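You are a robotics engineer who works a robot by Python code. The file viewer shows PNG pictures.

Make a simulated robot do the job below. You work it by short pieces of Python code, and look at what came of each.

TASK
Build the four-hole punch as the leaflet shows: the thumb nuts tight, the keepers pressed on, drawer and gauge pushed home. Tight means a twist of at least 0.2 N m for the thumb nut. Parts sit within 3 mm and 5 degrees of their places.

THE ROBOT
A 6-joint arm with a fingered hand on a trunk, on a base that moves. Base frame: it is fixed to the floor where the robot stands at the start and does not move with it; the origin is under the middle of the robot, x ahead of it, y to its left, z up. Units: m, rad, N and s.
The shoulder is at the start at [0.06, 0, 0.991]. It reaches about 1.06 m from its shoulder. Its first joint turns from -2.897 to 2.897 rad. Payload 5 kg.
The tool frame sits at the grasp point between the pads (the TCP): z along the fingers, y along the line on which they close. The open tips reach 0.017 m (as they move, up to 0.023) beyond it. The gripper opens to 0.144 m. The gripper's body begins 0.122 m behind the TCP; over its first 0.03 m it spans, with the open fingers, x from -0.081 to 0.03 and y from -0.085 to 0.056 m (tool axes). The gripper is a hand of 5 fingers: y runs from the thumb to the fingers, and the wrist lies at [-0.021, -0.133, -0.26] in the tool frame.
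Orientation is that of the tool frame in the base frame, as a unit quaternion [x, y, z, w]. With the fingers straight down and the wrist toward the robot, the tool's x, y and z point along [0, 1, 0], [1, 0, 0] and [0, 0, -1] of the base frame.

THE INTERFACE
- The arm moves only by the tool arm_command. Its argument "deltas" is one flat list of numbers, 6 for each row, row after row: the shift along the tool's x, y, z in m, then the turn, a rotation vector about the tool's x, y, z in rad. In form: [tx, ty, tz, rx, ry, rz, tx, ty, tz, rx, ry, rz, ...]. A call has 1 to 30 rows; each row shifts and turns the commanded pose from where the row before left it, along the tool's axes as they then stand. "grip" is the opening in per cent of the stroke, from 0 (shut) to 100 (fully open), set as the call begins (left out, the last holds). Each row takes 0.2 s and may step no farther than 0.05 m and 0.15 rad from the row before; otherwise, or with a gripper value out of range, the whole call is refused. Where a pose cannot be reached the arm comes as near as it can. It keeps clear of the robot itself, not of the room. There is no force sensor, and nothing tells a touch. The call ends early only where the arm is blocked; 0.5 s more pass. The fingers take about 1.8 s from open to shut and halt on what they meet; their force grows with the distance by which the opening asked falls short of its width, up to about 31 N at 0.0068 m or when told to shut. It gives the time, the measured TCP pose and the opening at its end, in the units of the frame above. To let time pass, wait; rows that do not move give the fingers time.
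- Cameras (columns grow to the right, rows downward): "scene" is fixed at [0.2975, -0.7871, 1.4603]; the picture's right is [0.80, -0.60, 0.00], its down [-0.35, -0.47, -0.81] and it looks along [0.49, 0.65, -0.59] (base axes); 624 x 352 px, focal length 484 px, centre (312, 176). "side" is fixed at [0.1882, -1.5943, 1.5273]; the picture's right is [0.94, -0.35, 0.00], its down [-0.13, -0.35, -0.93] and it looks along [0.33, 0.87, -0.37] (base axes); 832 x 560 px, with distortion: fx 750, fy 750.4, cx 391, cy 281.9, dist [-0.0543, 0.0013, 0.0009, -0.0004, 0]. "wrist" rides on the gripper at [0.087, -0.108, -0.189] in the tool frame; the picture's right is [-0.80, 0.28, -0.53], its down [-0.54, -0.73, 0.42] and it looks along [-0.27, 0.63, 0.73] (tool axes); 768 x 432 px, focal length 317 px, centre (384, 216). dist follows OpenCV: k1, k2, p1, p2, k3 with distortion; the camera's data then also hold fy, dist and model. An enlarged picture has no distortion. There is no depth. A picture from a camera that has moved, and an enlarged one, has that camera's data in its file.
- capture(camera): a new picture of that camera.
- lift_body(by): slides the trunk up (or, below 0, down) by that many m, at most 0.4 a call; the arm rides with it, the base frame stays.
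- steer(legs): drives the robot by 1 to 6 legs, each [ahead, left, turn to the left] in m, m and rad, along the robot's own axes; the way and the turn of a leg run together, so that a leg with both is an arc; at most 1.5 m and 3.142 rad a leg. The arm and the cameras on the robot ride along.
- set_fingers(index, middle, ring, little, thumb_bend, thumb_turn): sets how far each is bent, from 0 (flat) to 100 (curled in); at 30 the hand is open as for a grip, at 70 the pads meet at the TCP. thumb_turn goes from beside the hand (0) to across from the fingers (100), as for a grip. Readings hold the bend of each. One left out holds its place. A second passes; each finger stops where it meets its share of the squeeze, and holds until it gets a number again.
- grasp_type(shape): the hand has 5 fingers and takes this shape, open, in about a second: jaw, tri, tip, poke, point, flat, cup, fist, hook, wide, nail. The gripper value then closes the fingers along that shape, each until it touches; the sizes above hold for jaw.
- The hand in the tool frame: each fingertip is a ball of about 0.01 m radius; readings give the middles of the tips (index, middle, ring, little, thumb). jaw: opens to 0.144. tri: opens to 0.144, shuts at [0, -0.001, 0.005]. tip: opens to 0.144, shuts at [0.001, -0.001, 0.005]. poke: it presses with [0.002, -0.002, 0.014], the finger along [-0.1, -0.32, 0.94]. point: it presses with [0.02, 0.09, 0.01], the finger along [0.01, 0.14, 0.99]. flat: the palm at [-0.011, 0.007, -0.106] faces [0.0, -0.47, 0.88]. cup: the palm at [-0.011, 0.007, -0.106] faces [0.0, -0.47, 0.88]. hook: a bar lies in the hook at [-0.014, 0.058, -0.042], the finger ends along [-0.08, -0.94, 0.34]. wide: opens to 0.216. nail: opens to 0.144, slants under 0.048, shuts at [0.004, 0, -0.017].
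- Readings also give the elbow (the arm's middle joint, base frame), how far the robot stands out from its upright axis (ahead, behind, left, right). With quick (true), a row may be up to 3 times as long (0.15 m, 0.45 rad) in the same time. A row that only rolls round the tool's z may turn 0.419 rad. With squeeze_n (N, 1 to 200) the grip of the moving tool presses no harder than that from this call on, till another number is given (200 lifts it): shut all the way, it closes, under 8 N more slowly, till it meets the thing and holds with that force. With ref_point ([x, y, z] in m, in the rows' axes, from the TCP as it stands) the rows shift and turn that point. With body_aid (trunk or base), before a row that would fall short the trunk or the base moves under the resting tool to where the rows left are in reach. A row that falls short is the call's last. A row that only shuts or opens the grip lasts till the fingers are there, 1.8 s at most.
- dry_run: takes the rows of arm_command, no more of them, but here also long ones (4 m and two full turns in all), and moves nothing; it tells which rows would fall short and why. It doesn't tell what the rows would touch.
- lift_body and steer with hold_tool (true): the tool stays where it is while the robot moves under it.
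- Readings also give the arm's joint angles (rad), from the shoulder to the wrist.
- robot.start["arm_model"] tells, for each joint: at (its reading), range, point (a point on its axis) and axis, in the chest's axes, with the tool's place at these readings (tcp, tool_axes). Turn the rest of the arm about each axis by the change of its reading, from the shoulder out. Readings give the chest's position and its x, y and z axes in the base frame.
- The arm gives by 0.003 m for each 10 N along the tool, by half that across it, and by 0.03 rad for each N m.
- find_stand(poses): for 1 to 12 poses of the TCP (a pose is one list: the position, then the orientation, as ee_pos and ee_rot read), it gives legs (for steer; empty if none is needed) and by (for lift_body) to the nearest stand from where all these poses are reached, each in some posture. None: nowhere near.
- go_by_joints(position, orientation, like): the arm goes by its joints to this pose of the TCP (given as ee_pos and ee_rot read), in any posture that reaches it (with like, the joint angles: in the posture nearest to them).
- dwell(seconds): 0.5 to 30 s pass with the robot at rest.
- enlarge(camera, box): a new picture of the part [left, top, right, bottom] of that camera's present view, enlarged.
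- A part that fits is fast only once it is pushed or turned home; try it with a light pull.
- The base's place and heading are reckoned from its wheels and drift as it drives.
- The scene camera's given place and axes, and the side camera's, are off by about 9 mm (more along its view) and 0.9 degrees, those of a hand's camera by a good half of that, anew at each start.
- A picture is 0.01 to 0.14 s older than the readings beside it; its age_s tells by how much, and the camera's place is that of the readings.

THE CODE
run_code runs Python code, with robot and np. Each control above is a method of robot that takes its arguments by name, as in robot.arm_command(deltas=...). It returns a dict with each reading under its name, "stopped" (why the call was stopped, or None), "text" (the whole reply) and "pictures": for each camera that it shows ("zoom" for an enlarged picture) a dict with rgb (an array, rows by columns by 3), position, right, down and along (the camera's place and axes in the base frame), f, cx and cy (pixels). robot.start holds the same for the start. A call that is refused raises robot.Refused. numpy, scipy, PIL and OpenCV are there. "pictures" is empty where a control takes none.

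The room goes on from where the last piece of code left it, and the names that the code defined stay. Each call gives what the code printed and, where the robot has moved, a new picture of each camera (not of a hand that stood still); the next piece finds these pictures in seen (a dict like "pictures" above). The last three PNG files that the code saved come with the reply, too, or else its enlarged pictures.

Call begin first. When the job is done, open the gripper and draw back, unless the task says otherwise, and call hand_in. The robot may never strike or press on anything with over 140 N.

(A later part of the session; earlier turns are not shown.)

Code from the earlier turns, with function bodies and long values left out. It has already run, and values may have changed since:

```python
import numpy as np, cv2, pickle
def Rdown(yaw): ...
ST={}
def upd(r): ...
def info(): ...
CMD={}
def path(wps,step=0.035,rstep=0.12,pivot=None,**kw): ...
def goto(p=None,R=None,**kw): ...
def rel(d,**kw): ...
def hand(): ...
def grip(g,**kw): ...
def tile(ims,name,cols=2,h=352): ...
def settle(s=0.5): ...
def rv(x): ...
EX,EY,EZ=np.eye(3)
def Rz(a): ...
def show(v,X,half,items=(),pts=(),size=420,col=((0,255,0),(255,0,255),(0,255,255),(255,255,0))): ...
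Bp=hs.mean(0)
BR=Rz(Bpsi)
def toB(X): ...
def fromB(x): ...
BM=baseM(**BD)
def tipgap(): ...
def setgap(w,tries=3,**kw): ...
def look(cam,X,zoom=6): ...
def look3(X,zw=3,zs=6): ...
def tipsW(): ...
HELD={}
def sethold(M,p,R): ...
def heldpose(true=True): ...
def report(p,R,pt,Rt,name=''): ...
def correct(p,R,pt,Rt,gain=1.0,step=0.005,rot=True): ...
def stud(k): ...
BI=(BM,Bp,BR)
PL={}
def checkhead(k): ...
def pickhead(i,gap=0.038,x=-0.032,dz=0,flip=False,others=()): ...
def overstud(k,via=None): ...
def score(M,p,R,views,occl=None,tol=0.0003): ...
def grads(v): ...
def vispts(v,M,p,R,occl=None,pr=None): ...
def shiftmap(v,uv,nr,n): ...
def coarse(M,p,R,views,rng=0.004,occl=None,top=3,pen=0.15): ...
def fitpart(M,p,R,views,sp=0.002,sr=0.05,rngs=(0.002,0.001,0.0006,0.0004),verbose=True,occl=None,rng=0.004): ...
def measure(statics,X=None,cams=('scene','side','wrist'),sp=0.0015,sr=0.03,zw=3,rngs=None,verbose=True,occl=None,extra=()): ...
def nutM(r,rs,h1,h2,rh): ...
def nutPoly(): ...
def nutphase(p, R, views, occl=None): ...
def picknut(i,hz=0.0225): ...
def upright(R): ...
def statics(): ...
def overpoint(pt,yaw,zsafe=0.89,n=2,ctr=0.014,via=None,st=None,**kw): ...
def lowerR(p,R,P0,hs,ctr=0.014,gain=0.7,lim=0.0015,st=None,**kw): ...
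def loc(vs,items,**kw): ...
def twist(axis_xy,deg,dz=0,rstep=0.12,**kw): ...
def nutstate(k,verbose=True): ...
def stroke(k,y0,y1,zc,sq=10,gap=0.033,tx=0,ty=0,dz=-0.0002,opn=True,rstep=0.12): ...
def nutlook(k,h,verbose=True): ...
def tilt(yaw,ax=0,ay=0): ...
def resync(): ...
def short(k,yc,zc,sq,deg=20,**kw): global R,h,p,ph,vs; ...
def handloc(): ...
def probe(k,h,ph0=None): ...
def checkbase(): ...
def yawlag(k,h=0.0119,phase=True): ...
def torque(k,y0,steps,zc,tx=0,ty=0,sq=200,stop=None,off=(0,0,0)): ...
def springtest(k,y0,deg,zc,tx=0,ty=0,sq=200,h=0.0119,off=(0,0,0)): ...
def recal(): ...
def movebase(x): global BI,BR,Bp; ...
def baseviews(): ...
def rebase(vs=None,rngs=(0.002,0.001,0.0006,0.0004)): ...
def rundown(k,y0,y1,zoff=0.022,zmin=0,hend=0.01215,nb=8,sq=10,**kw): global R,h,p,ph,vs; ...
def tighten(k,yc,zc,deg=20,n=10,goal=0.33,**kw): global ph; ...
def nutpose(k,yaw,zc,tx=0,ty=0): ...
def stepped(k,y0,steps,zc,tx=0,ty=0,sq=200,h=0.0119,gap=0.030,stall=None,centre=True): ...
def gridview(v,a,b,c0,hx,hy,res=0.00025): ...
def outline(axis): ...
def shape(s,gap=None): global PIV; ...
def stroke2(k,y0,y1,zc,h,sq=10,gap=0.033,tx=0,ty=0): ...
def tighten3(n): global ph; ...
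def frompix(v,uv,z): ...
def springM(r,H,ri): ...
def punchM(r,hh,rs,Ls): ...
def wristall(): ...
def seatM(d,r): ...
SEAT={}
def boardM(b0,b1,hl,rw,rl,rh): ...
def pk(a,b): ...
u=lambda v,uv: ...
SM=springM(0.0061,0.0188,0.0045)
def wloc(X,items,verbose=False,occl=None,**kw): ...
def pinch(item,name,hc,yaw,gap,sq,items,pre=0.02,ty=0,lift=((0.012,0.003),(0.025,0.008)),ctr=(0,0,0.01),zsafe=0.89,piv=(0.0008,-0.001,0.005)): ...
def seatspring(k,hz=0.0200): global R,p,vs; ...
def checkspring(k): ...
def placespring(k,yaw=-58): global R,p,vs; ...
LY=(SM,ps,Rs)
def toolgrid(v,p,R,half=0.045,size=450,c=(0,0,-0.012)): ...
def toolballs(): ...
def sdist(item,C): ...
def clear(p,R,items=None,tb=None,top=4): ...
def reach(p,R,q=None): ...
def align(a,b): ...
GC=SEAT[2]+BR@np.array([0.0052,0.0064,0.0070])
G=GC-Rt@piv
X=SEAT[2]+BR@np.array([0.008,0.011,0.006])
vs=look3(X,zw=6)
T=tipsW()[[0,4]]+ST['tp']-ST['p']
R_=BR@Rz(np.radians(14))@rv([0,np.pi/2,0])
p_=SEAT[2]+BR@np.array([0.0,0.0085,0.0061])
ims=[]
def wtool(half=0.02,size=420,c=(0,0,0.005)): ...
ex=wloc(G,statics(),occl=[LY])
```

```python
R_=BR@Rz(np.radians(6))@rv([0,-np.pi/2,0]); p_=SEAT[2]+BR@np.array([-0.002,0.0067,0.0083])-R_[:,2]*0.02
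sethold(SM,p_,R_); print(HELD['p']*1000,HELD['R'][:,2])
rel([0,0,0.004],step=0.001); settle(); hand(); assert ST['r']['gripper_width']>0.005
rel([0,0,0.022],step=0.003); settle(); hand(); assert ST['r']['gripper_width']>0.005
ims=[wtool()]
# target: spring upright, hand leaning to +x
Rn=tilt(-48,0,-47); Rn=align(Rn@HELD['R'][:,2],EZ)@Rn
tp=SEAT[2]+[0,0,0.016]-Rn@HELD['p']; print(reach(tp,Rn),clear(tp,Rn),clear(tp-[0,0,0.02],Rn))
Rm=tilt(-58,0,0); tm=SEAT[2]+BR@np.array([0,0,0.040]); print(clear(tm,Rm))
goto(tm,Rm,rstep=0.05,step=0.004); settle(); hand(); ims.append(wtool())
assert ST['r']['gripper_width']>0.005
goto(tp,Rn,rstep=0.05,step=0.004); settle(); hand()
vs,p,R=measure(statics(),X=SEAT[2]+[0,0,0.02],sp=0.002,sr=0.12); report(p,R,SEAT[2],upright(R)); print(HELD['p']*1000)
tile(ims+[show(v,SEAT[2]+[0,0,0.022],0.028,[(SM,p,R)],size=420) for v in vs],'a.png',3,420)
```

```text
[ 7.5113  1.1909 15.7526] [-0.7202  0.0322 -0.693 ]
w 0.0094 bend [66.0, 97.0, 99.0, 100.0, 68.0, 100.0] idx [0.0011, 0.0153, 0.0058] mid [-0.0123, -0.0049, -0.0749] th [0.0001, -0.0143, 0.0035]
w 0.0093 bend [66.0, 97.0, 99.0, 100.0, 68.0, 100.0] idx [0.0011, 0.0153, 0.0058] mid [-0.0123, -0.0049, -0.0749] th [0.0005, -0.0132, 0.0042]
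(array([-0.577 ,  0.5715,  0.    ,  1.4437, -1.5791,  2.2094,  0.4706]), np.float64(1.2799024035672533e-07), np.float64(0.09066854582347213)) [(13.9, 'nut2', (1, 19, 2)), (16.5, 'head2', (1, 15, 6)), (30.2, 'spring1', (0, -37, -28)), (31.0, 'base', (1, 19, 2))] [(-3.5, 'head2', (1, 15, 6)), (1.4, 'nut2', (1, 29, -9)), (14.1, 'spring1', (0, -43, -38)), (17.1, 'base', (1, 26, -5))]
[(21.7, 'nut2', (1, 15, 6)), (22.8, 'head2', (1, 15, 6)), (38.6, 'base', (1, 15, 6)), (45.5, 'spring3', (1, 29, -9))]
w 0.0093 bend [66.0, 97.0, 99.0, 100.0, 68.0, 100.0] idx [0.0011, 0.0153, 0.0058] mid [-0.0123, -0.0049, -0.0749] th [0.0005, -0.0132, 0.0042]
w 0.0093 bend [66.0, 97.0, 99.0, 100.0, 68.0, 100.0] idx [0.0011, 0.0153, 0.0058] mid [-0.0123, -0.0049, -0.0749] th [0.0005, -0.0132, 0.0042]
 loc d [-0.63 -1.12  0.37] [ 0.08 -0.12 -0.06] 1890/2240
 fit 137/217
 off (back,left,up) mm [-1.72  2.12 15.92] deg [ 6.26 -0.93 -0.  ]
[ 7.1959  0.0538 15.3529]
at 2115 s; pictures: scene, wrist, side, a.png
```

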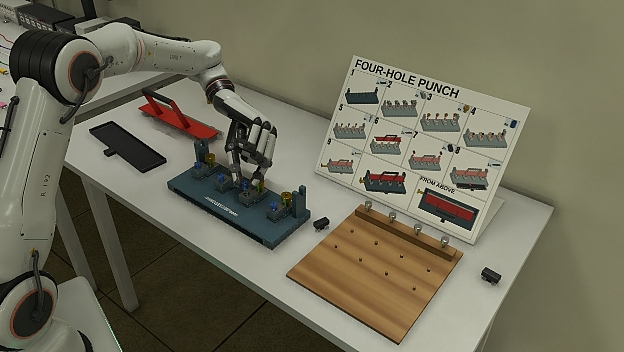

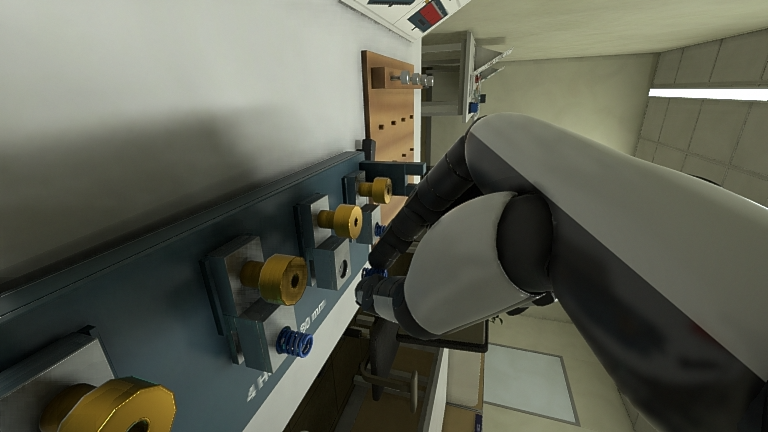

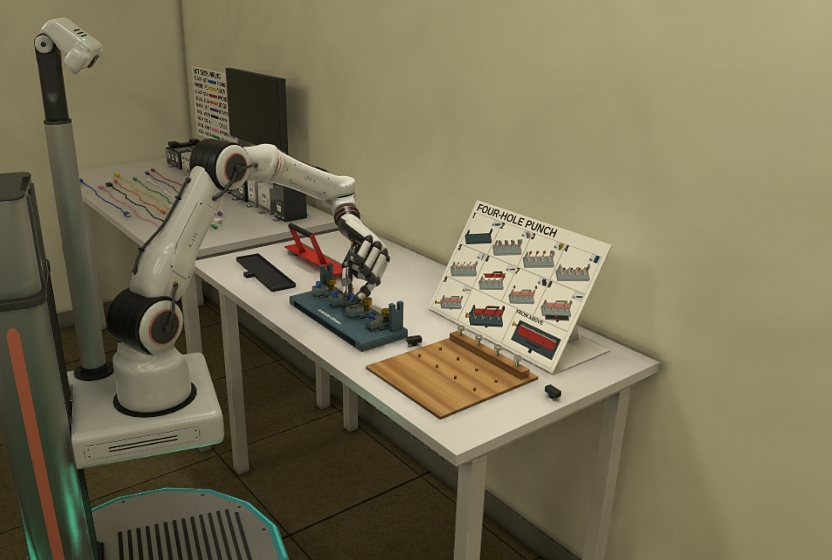

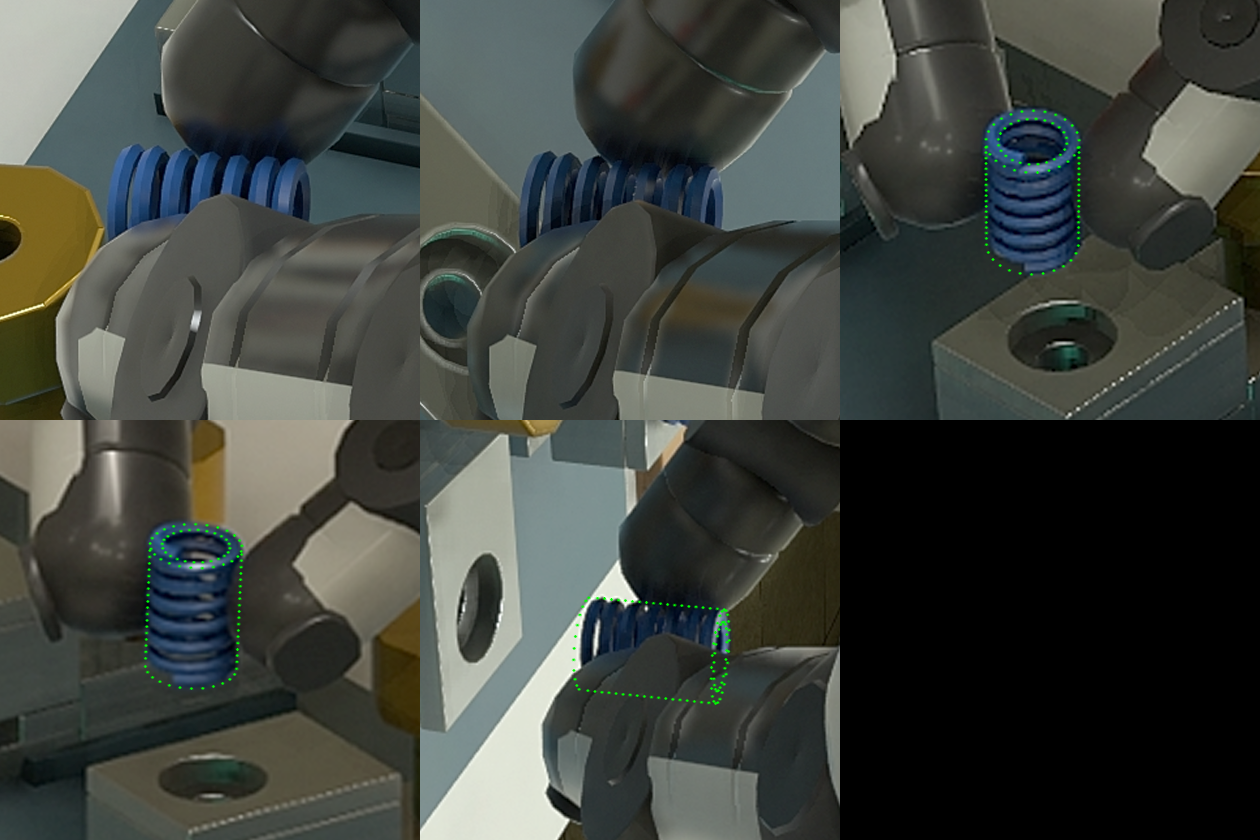

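```python
for h in (0.010,0.006,0.0025):
    correct(p,R,SEAT[2]+[0,0,h],upright(R),gain=0.9,step=0.003)
    vs,p,R=measure(statics(),X=SEAT[2]+[0,0,0.01],sr=0.05,verbose=False); report(p,R,SEAT[2],upright(R)); print(HELD['p']*1000,ST['score'])
print((tipsW()[[0,4]]+ST['tp']-ST['p']-SEAT[2])@BR*1000); print(clear(ST['tp'],ST['tR']))
tile([show(v,SEAT[2]+[0,0,0.01],0.025,[],size=450) for v in vs]+[show(v,SEAT[2]+[0,0,0.01],0.025,[(SM,p,R),PL['head2']],size=450) for v in vs],'a.png',3,450)
```

```text
off (back,left,up) mm [ 0.76  0.31 10.46] deg [ 1.7  -1.25 -0.  ]
[ 6.9746  0.155  15.1799] (np.int64(137), np.int64(224))
 fit 47/193
 off (back,left,up) mm [-2.81  5.75  2.94] deg [ 2.47  0.26 -0.  ]
[ 9.4277 -6.6362 16.3794] (np.int64(47), np.int64(193))
 fit 38/90
 off (back,left,up) mm [1.02 5.06 0.51] deg [ 2.36  2.7  -0.  ]
[12.8392 -9.6533 14.8308] (np.int64(38), np.int64(90))
[[ 8.314  -9.3439 16.8499]
 [ 0.9639  5.7562 16.7858]]
[(5.1, 'nut2', (2, 19, -5)), (5.3, 'head2', (0, -8, 5)), (17.1, 'spring1', (0, -47, -48)), (17.7, 'nut1', (0, -47, -48))]
at 2120 s; pictures: scene, wrist, side, a.png
```

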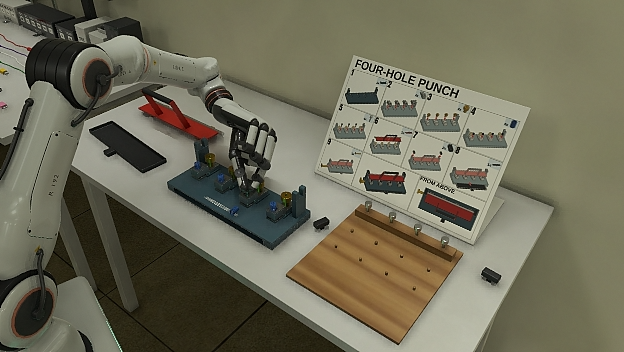

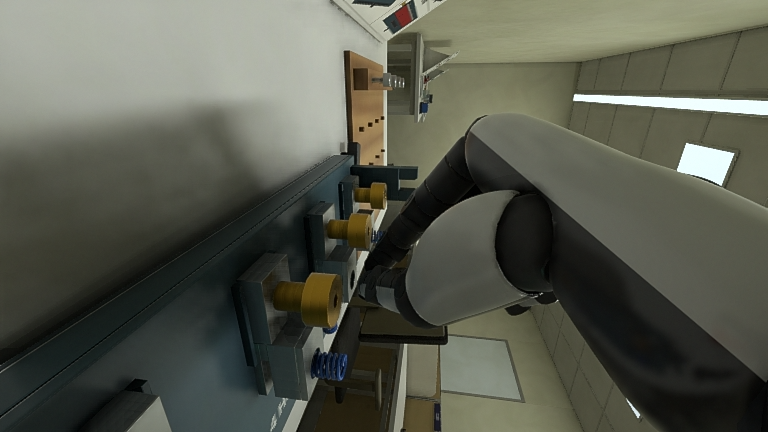

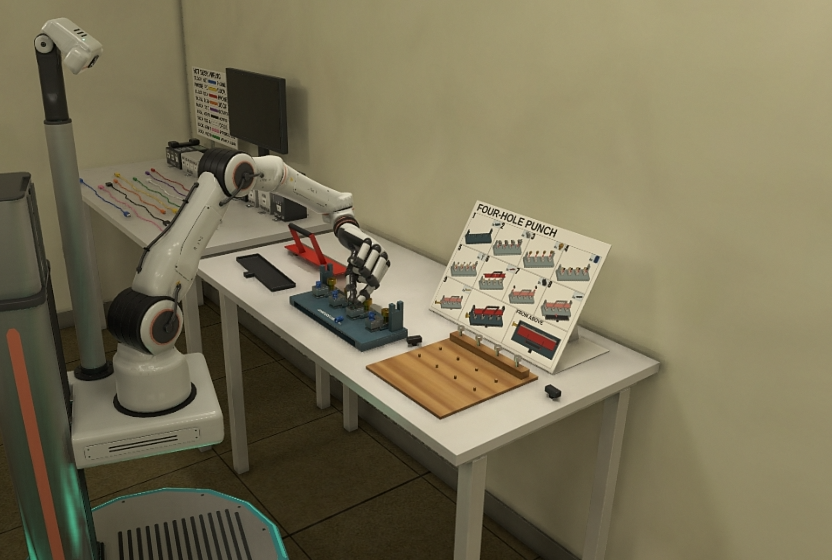

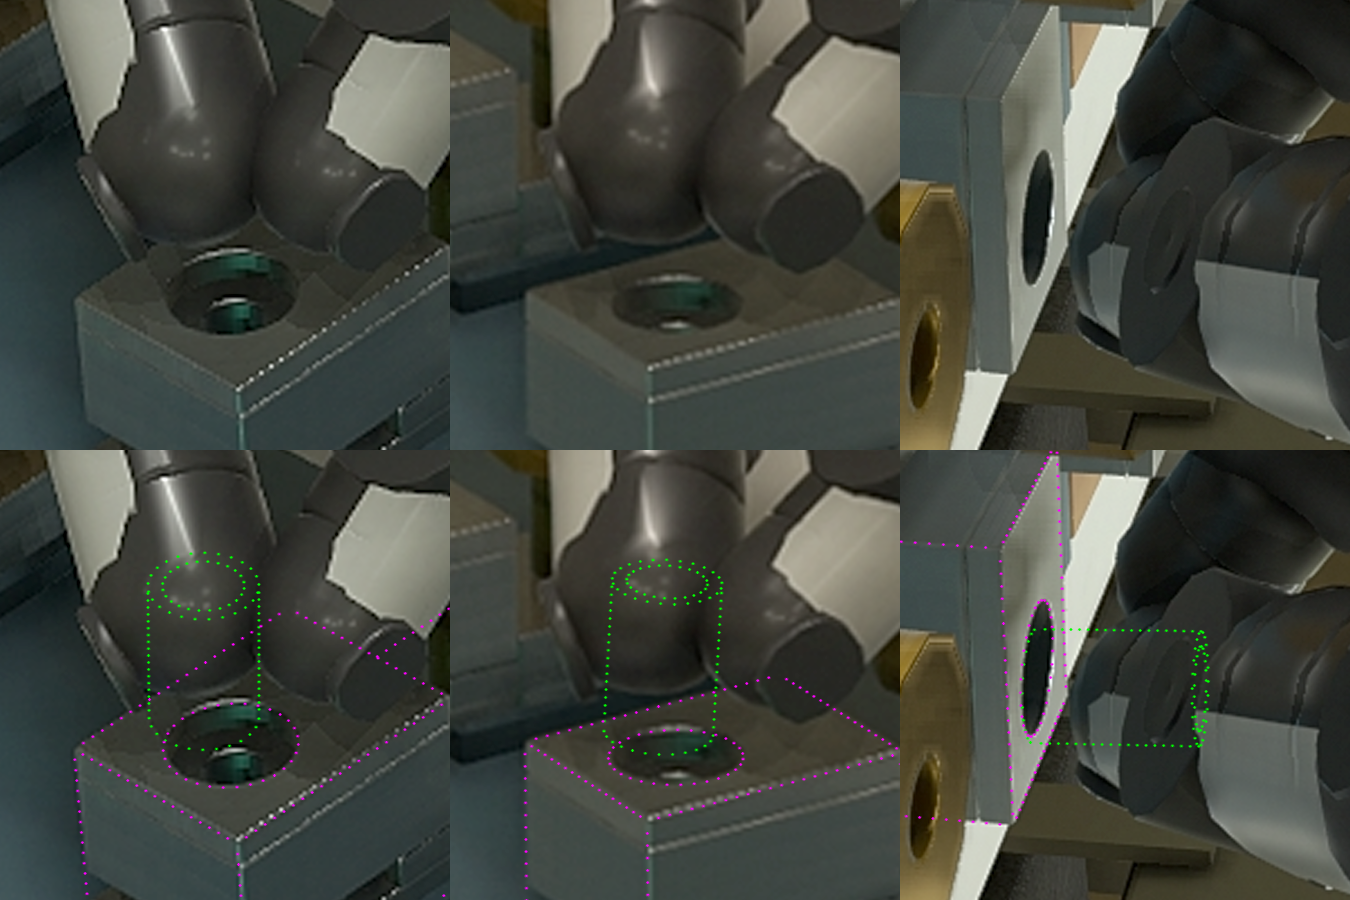

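```python
info()
rel([0,0,0.05],step=0.01)
goto(np.r_[SEAT[3][:2]+[0.0,0],0.885],-30); setgap(0.022)
X=fromB((-0.035,-0.04,0.006))
ex=wloc(X,statics(),verbose=True); vs=look3(X,zw=3); vs[2]['d']=ex[0]['d']
def blue(v):
    im=v['rgb'].astype(float); return (im[...,2]>1.45*im[...,0]+10)&(im[...,2]>1.25*im[...,1])
tile([show(v,X,0.05,[],size=450) for v in vs],'a.png',3,450)
```

```text
t 2119.5 p [ 0.6929 -0.0345  0.8215] yaw -47.55 z [-0.5169 -0.6017 -0.6089] w 0.0 q [-0.609, 0.667, 0.0, 1.414, -1.763, 2.342, 0.431] chest [0.1529, -0.1447, 0.8901]
 loc d [ 0.75 -0.05 -0.38] [0.03 0.01 0.12] 931/1203
at 2126 s; pictures: scene, wrist, side, a.png
```

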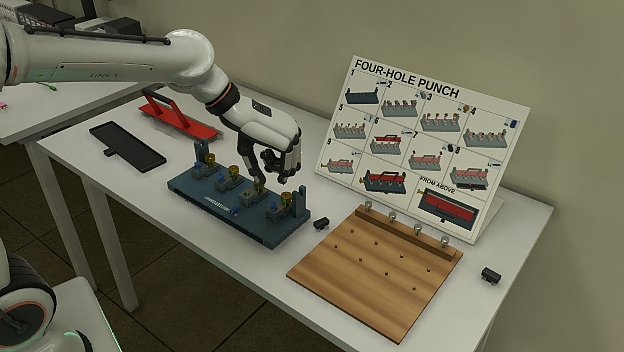

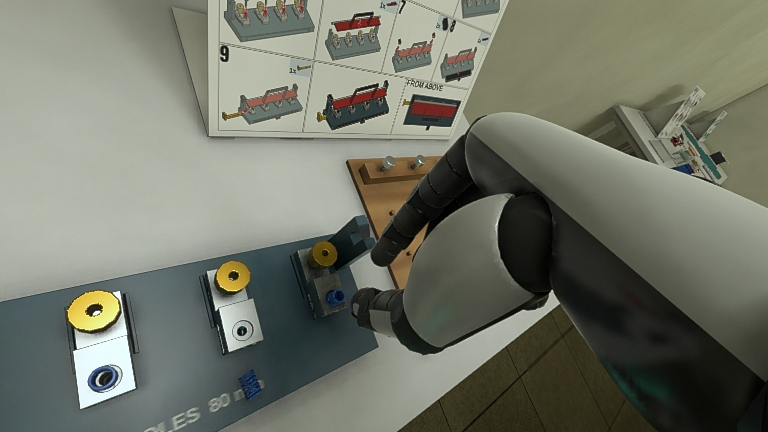

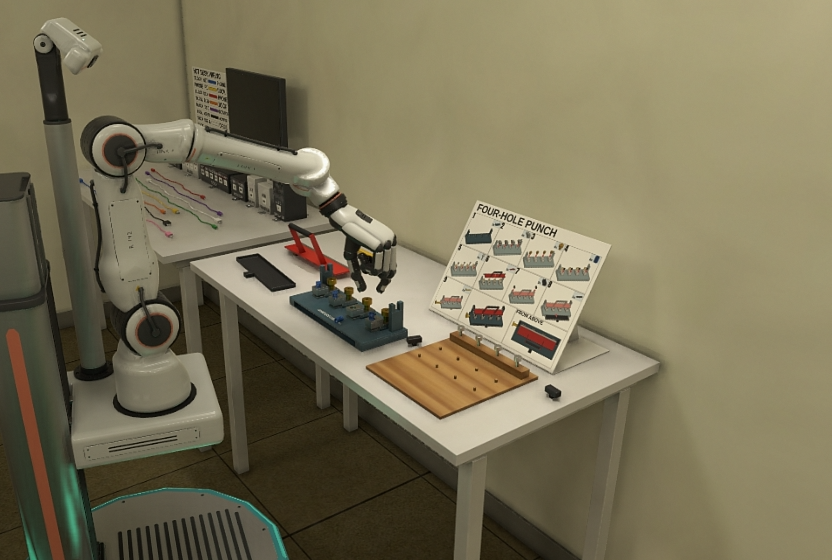

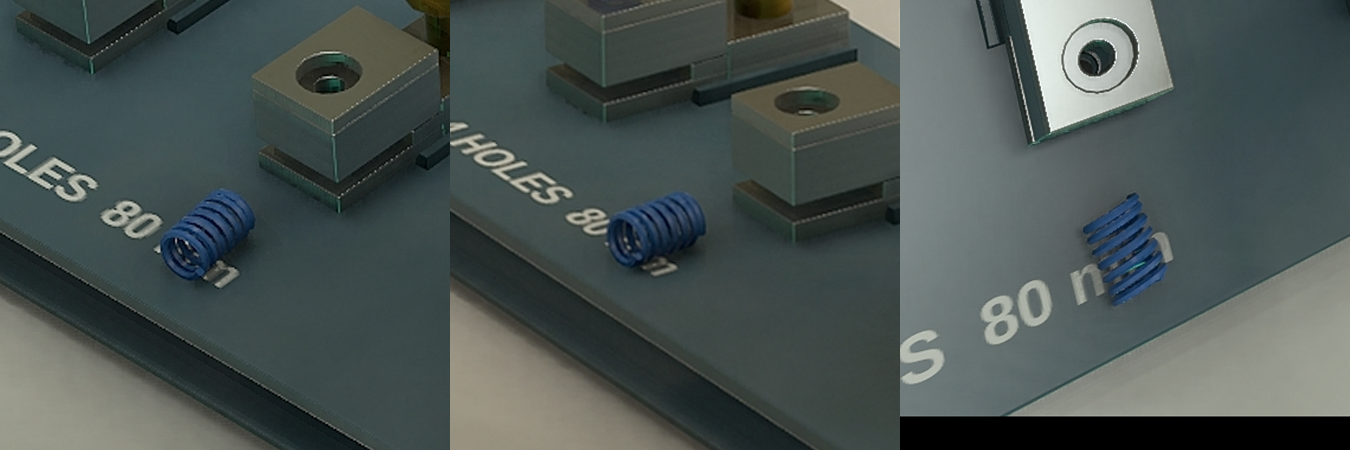

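```python
X=fromB((-0.042,-0.041,0.006)); best=None
for a in (-8,0,8):
    R_=BR@Rz(np.radians(a))@rv([0,np.pi/2,0]); p_,R_=fitpart(SM,X-R_[:,2]*0.01,R_,vs,sp=0.002,sr=0.06,rng=0.006,occl=statics(),verbose=False)
    if best is None or ST['score'][0]>best[0][0]: best=(ST['score'],p_,R_)
ps,Rs=best[1:]; print(best[0],toB(ps)*1000,Rs[:,2]@BR); LY=(SM,ps,Rs)
ims=[show(v,X,0.022,[LY],size=450) for v in vs]
ctr=ps+Rs[:,2]*0.010; ya=np.degrees(np.arctan2(Rs[1,2],Rs[0,2]))-90; print(ya)
goto(np.r_[SEAT[3][:2],0.895],-50); upd(robot.grasp_type(shape='nail')); grip(0.024/0.144*100); settle(); hand()
Rt=Rdown(np.radians(ya)); NP=np.array([0.0035,-0.0008,-0.0058])
G=np.r_[ctr[:2],Bp[2]+0.0032]-Rt@NP; print(G,reach(G,Rt),reach(G+[0,0,0.09],Rt))
goto(np.r_[G[:2],0.87],Rt); goto(G+[0,0,0.03],step=0.015); goto(G+[0,0,0.016],step=0.005)
ex=wloc(G+[0,0,0.02],statics(),verbose=True,occl=[LY]); print((ST['tp']-G)@BR*1000)
vs=look3(ctr,zw=3); vs[2]['d']=ex[0]['d']
tile(ims+[show(v,ctr+[0,0,0.015],0.06,[LY],size=450) for v in vs],'a.png',3,450)
```

```text
fit 97/243
(np.int64(149), np.int64(240)) [-49.362  -40.236    5.5694] [0.9915 0.1295 0.0088]
-67.11179742144903
w 0.0247 bend [72.0, 93.0, 95.0, 96.0, 48.0, 100.0] idx [0.004, 0.0233, -0.0153] mid [-0.0128, -0.005, -0.0673] th [0.0031, -0.0233, -0.0176]
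[ 0.6448 -0.0487  0.7714] (array([-0.5298,  0.0697,  0.    ,  2.126 , -1.0963,  1.3644,  1.6819]), np.float64(4.776058605580218e-07), np.float64(0.1287645674842835)) (array([-0.5298, -0.0371,  0.    ,  2.0062, -1.1318,  1.5874,  1.446 ]), np.float64(2.4384690522213692e-08), np.float64(0.12713059500390372))
 loc d [-0.73  0.04  0.22] [0.07 0.03 0.1 ] 1280/1525
[-1.2893  1.1582 14.7951]
at 2135 s; pictures: scene, wrist, side, a.png
```

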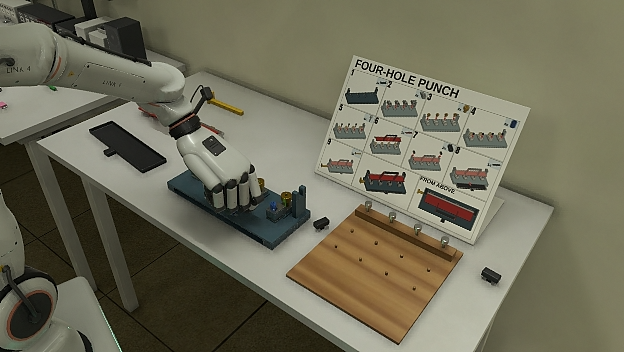

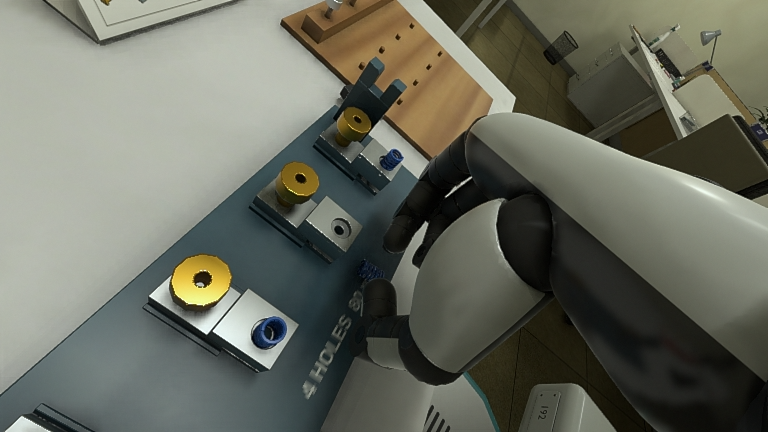

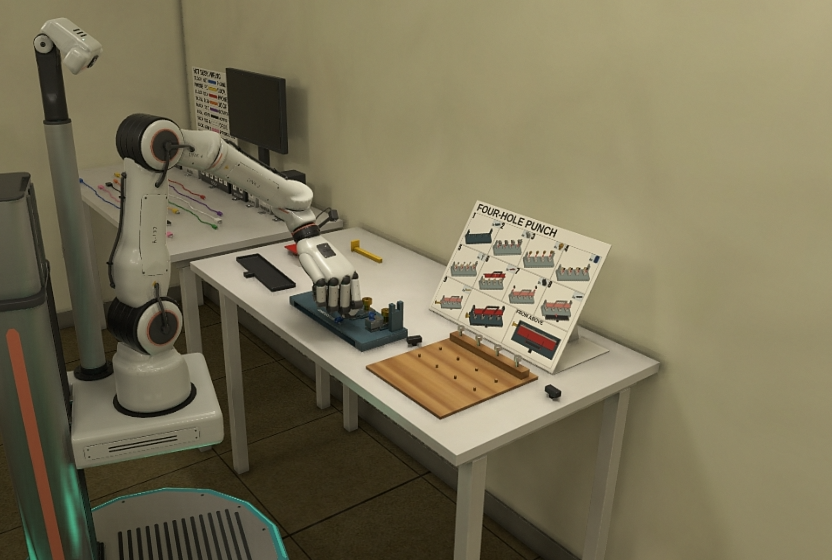

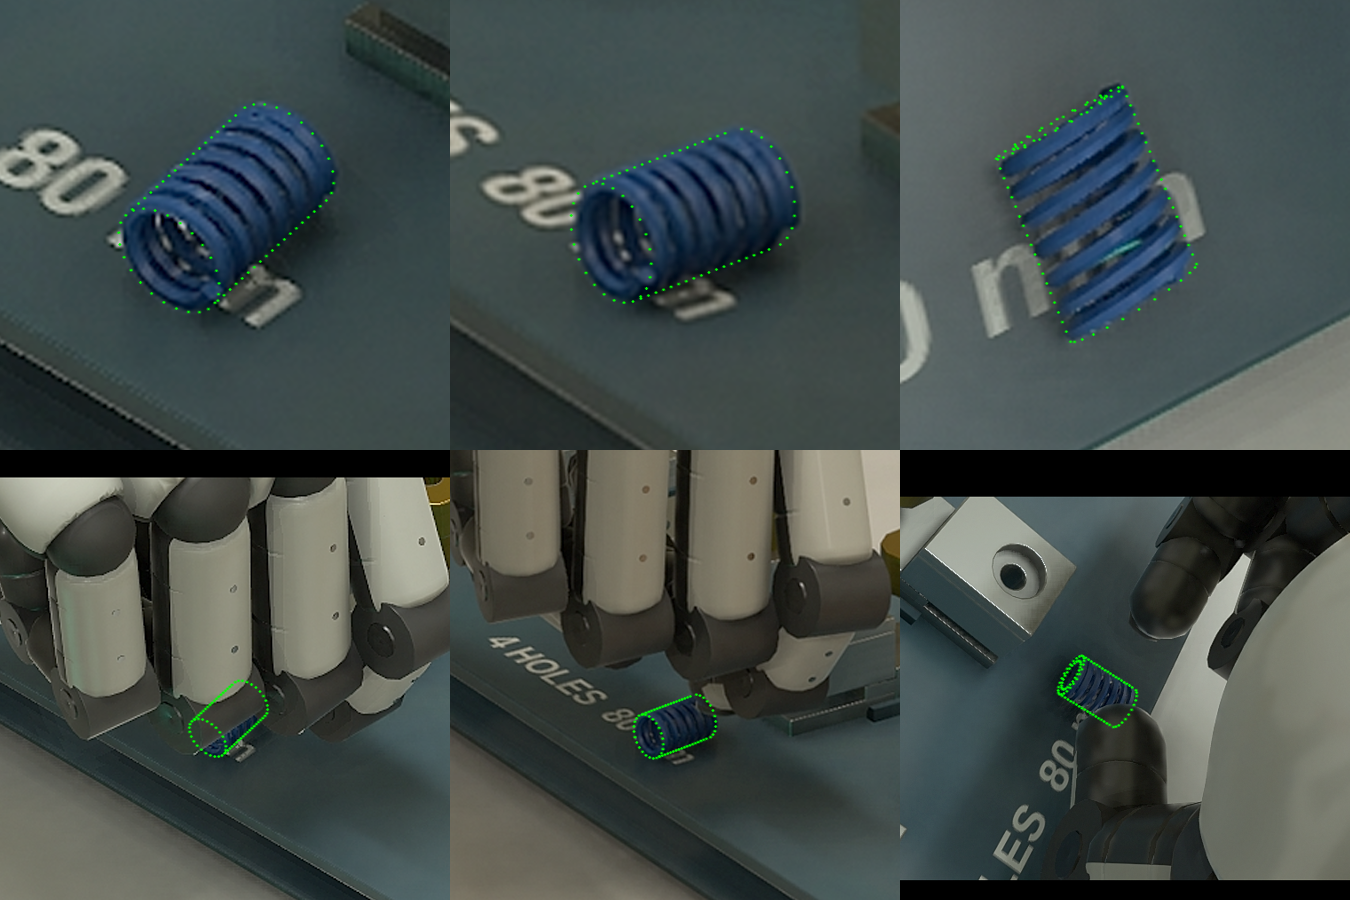

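```python
G=np.r_[ctr[:2],Bp[2]+0.0026]-Rt@NP
d=G-ST['tp']; d[:2]*=0.7; rel(d+[0,0,0.003],step=0.004)
for k in range(3):
    ex=wloc(G+[0,0,0.02],statics(),occl=[LY]); d=G-ST['tp']; print('at',(-d@BR*1000).round(2))
    if np.abs(d).max()<0.0006 or k==2: break
    rel(d*0.8,step=0.002)
cN=(0.0035,0,-0.008)
ims=[wtool(0.025,420,cN)]
grip(0,squeeze_n=3); settle(); hand(); ims.append(wtool(0.025,420,cN)); sethold(*LY)
rel([0,0,0.004],step=0.001); settle(); hand(); ims.append(wtool(0.025,420,cN))
rel([0,0,0.003],step=0.001); settle(2); hand(); ims.append(wtool(0.025,420,cN))
ims+=[show(look(c,ctr,6),ctr+[0,0,0.005],0.03,[LY],size=420) for c in ('scene','side')]
tile(ims,'a.png',3,420)
```

```text
at [-0.79  0.48  2.84]
at [-0.16  0.32  0.27]
w 0.0043 bend [74.0, 97.0, 98.0, 100.0, 53.0, 100.0] idx [0.0047, 0.0107, -0.0143] mid [-0.0116, -0.0048, -0.0751] th [0.0032, -0.0156, -0.0174]
w 0.0043 bend [74.0, 97.0, 99.0, 100.0, 53.0, 100.0] idx [0.0047, 0.0107, -0.0143] mid [-0.0116, -0.0048, -0.0751] th [0.0032, -0.0156, -0.0174]
w 0.0041 bend [74.0, 97.0, 99.0, 100.0, 53.0, 100.0] idx [0.0047, 0.0107, -0.0143] mid [-0.0116, -0.0048, -0.0751] th [0.0034, -0.0166, -0.0173]
at 2145 s; pictures: scene, wrist, side, a.png
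```

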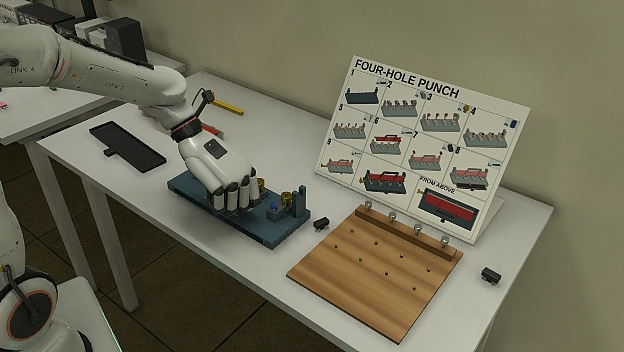

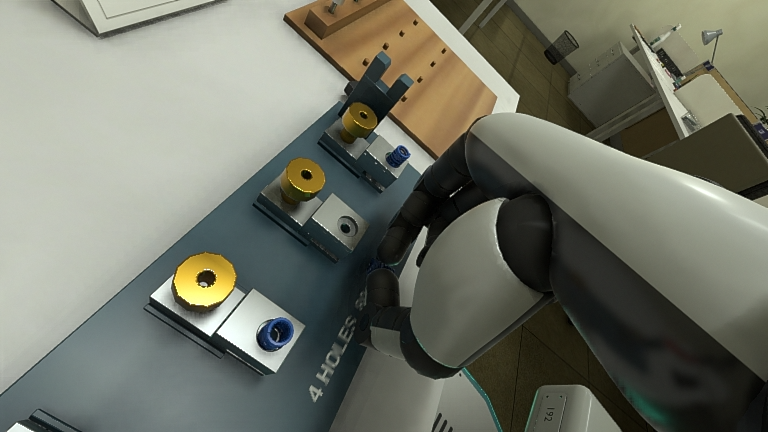

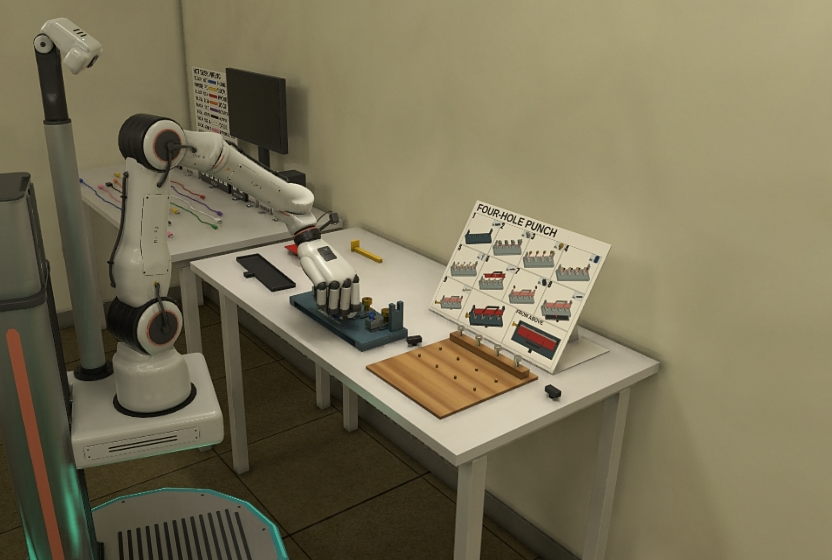

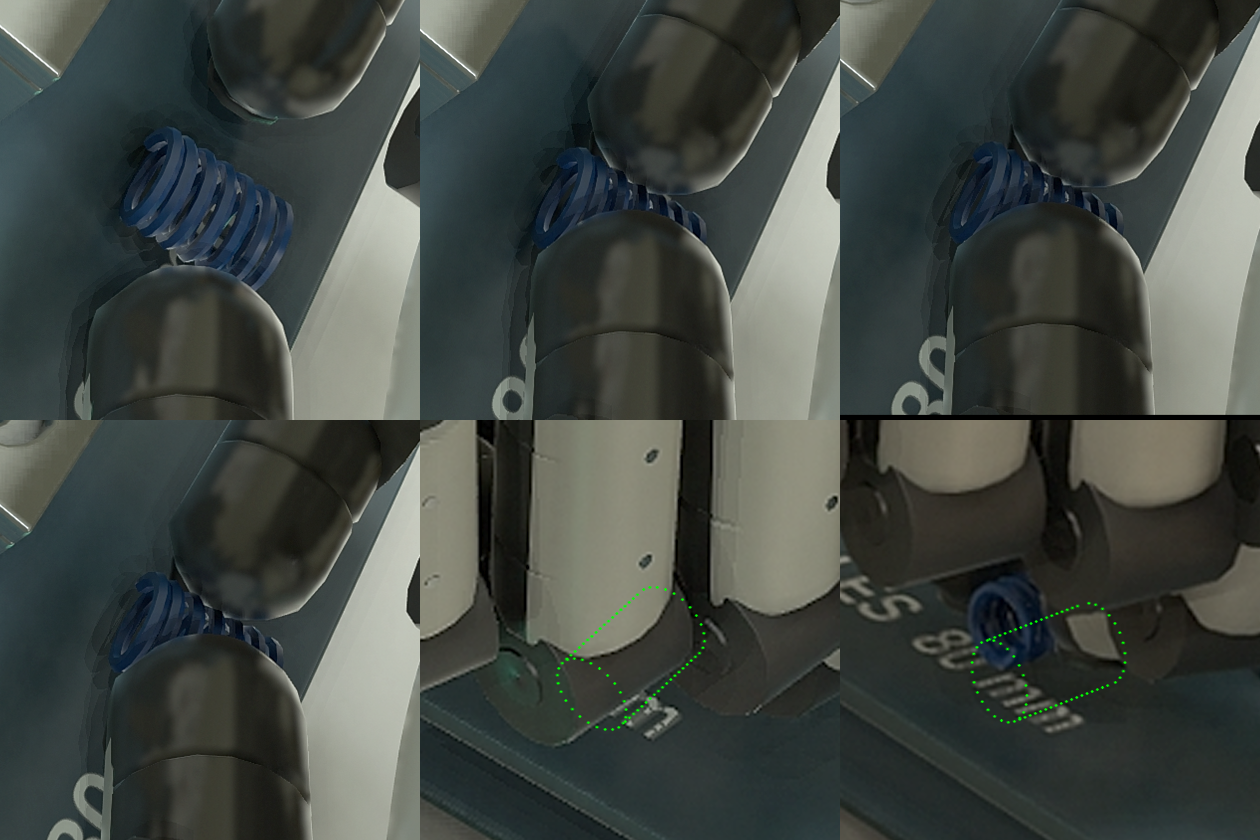

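```python
ims=[wtool(0.02,420,cN)]
for k in range(2):
    p0=CMD['p'].copy(); R0_=CMD['R'].copy()
    for j in range(2):
        path([(p0+BR@np.array([0,-0.012,0.001]),None),(p0+BR@np.array([0,0.008,0]),None),(p0,None)],step=0.004)
    settle(); hand(); ims.append(wtool(0.02,420,cN))
print(BM.b)
tile(ims,'a.png',3,420)
```

```text
w 0.0041 bend [74.0, 97.0, 99.0, 100.0, 53.0, 100.0] idx [0.0047, 0.0107, -0.0143] mid [-0.0116, -0.0048, -0.0751] th [0.0034, -0.0166, -0.0173]
w 0.0041 bend [74.0, 97.0, 99.0, 100.0, 53.0, 100.0] idx [0.0047, 0.0107, -0.0143] mid [-0.0116, -0.0048, -0.0751] th [0.0034, -0.0166, -0.0173]
[(array([-0.0599, -0.1649, -0.0216]), array([0.0694, 0.1649, 0.    ])), (array([ 0.0283, -0.1578,  0.    ]), array([ 0.0617, -0.1463,  0.0492])), (array([ 0.0283, -0.1578,  0.0492]), array([ 0.0393, -0.1463,  0.0679])), (array([ 0.0507, -0.1578,  0.0492]), array([ 0.0617, -0.1463,  0.0679])), (array([0.0283, 0.1463, 0.    ]), array([0.0617, 0.1578, 0.0492])), (array([0.0283, 0.1463, 0.0492]), array([0.0393, 0.1578, 0.0679])), (array([0.0507, 0.1463, 0.0492]), array([0.0617, 0.1578, 0.0679])), (array([0.012 , 0.1031, 0.    ]), array([0.0559, 0.1067, 0.0036])), (array([0.012 , 0.1333, 0.    ]), array([0.0559, 0.1369, 0.0036])), (array([0.012 , 0.0231, 0.    ]), array([0.0559, 0.0267, 0.0036])), (array([0.012 , 0.0533, 0.    ]), array([0.0559, 0.0569, 0.0036])), (array([ 0.012 , -0.0569,  0.    ]), array([ 0.0559, -0.0533,  0.0036])), (array([ 0.012 , -0.0267,  0.    ]), array([ 0.0559, -0.0231,  0.0036])), (array([ 0.012 , -0.1369,  0.    ]), array([ 0.0559, -0.1333,  0.0036])), (array([ 0.012 , -0.1067,  0.    ]), array([ 0.0559, -0.1031,  0.0036]))]
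at 2157 s; pictures: scene, wrist, side, a.png
```

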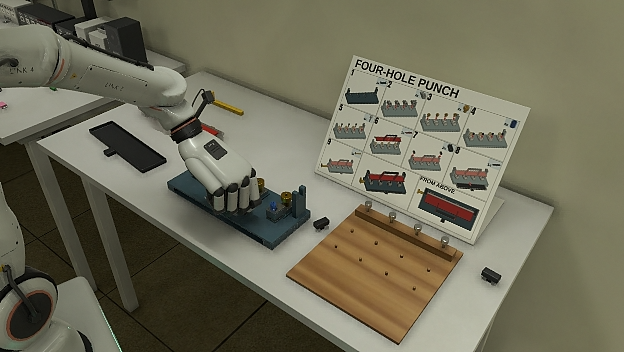

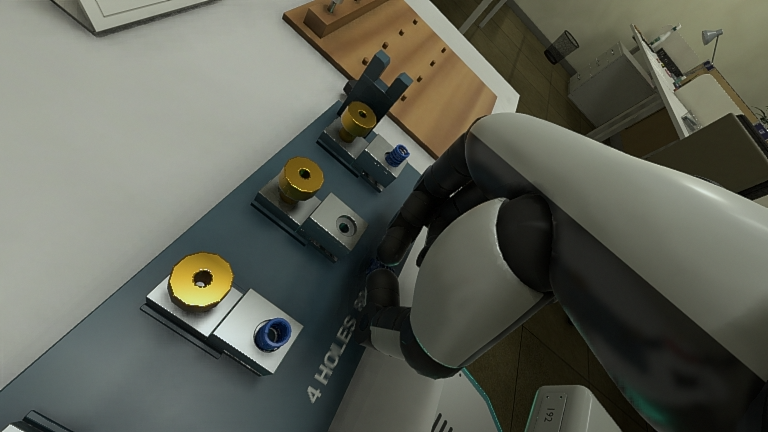

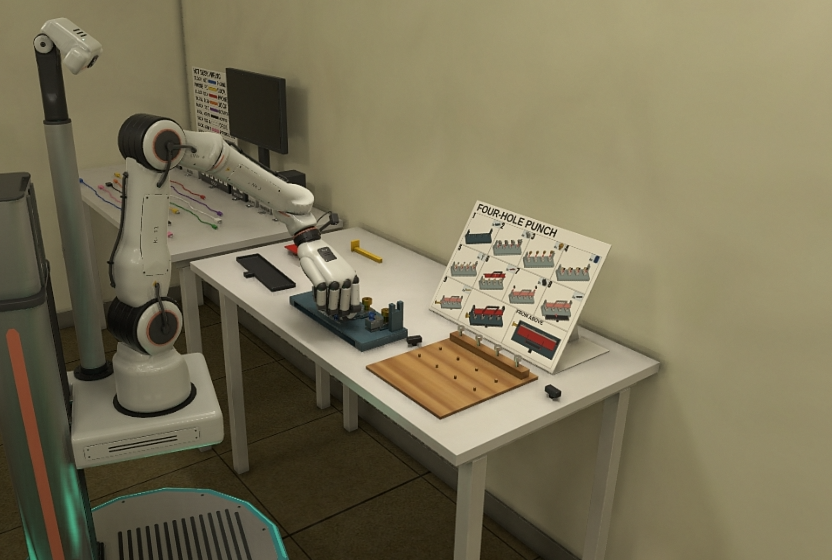

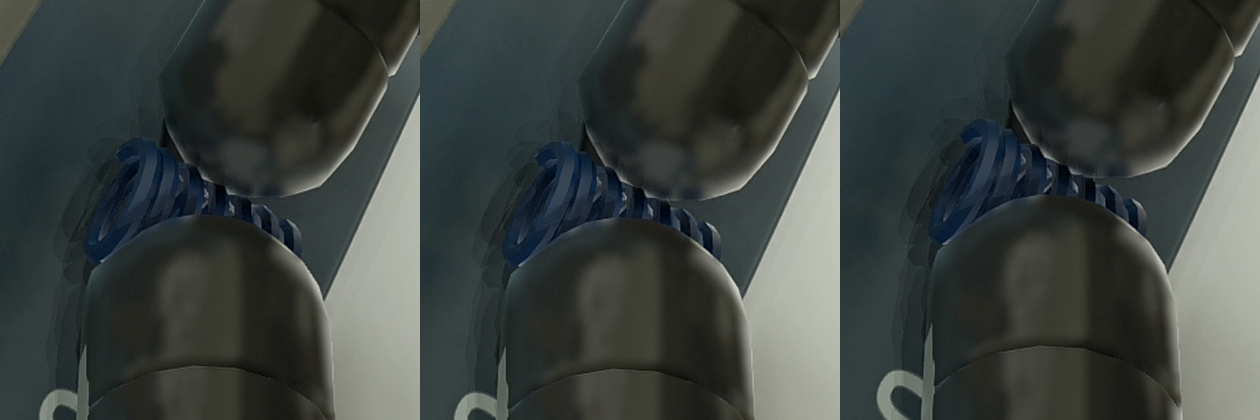

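```python
PT=fromB((0.045,-0.152,0.0679))
zt=PT[2]+0.014
rel([0,0,0.03],step=0.008); goto(np.r_[CMD['p'][:2],zt],step=0.012)
goto(np.r_[PT[:2]-(Rdown(np.radians(5))@NP)[:2],zt],5,step=0.015,rstep=0.08); settle(); hand()
HELD['p']=HELD['p']+[0,-0.0015,0]
vs,p,R=measure(statics(),X=heldpose(False)[0]+heldpose(False)[1][:,2]*0.01,sr=0.08); print(HELD['p']*1000,HELD['R'][:,2])
X=p+R[:,2]*0.01
tile([show(v,X,0.022,[],size=450) for v in vs]+[show(v,X,0.022,[(SM,p,R)],size=450) for v in vs],'a.png',3,450)
```

```text
w 0.0041 bend [74.0, 97.0, 99.0, 100.0, 53.0, 100.0] idx [0.0047, 0.0107, -0.0143] mid [-0.0116, -0.0048, -0.0751] th [0.0034, -0.0166, -0.0173]
 loc d [-1.13 -0.09  0.12] [ 0.01 -0.01 -0.01] 1297/1764
 fit 132/160
[-6.641  -3.1809 -8.8619] [0.9932 0.0322 0.1119]
at 2163 s; pictures: scene, wrist, side, a.png
```

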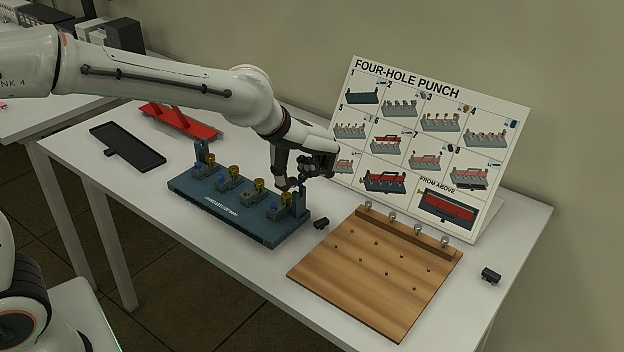

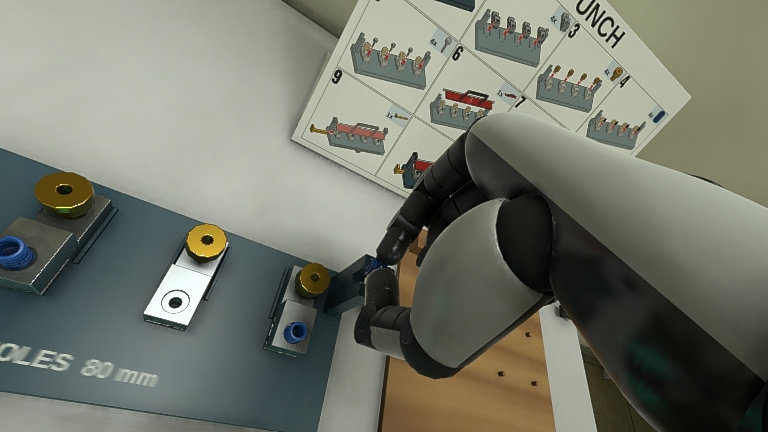

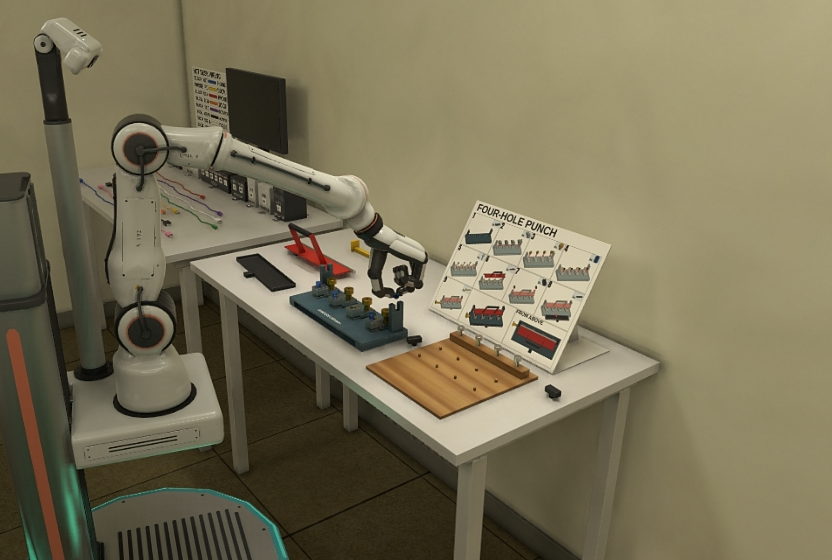

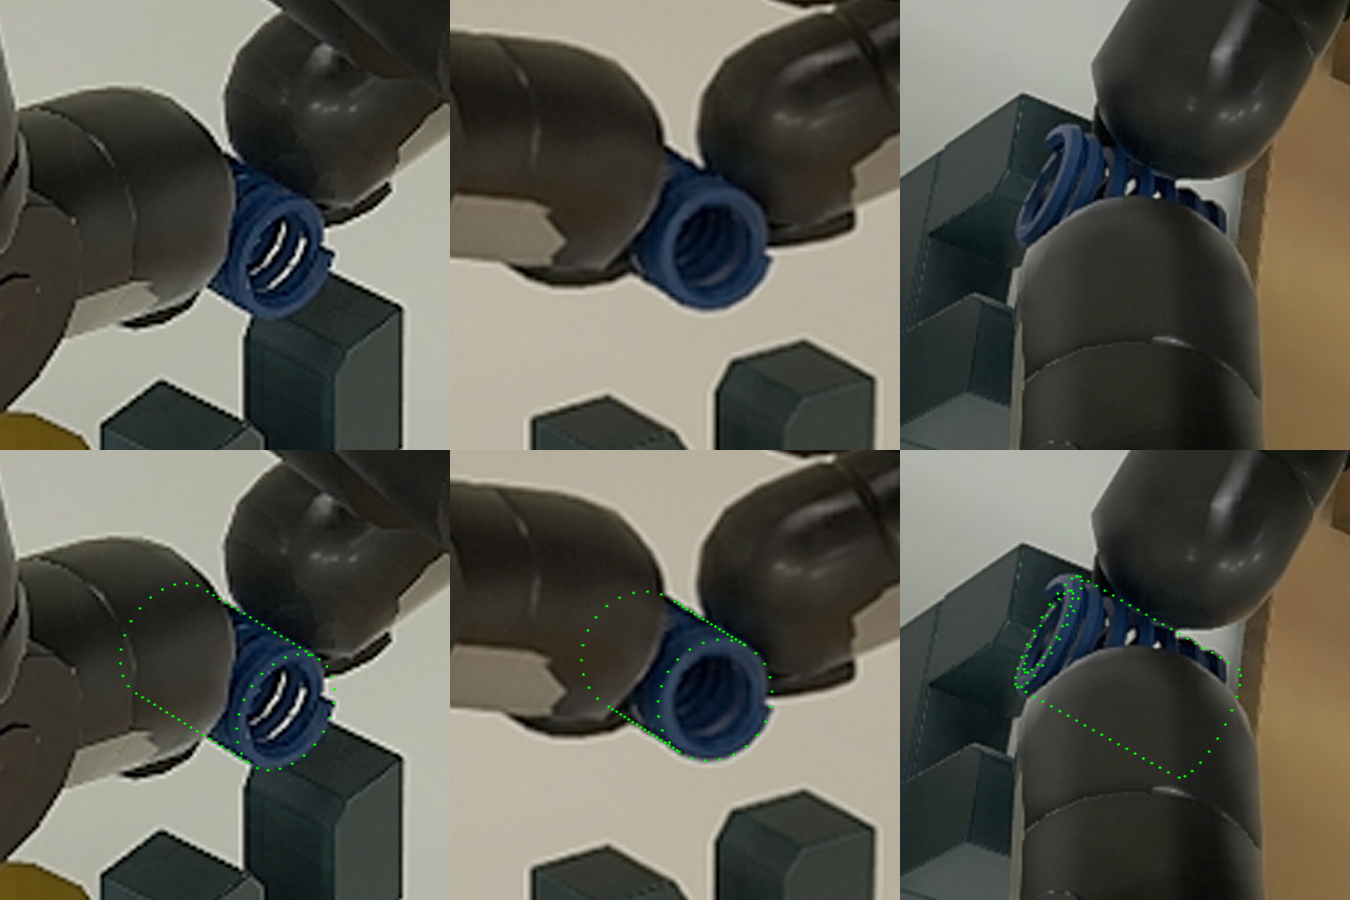

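```python
Rt=Rdown(np.radians(-74.5)); Rt=align(Rt@HELD['R'][:,2],BR[:,0])@Rt
PC=fromB((0.0326,-0.152,0.0679+0.0060))
cH=lambda: HELD['p']+HELD['R'][:,2]*0.0098
G=PC-Rt@cH(); print(reach(G,Rt))
goto(G+[0,0,0.012],Rt,step=0.01,rstep=0.08); settle(); 
def springerr(PC):
    c=p+R[:,2]*0.0098; print('ctr',((c-PC)@BR*1000).round(2),'axis',(R[:,2]@BR).round(3),ST['score'],'w',ST['r']['gripper_width']); return c
vs,p,R=measure(statics(),X=PC,sr=0.04,verbose=False); c=springerr(PC)
assert ST['r']['gripper_width']>0.003 and ST['score'][0]>0.45*ST['score'][1]
d=PC+[0,0,0.003]-c; d[:2]*=0.8; rel(d,step=0.002); settle()
vs,p,R=measure(statics(),X=PC,sr=0.04,verbose=False); c=springerr(PC)
tile([show(v,PC,0.025,[],size=450) for v in vs]+[show(v,PC,0.025,[(SM,p,R),BI],size=450) for v in vs],'a.png',3,450)
```

```text
(array([-0.2609,  0.103 ,  0.    ,  1.9141, -1.0989,  1.3081,  1.5345]), np.float64(3.0408750439653886e-07), np.float64(0.11836925603453602))
ctr [-1.44  0.31  8.67] axis [ 0.998 -0.004 -0.059] (np.int64(66), np.int64(102)) w 0.0042
ctr [0.21 0.48 3.06] axis [ 0.995  0.002 -0.099] (np.int64(68), np.int64(99)) w 0.0042
at 2169 s; pictures: scene, wrist, side, a.png
```

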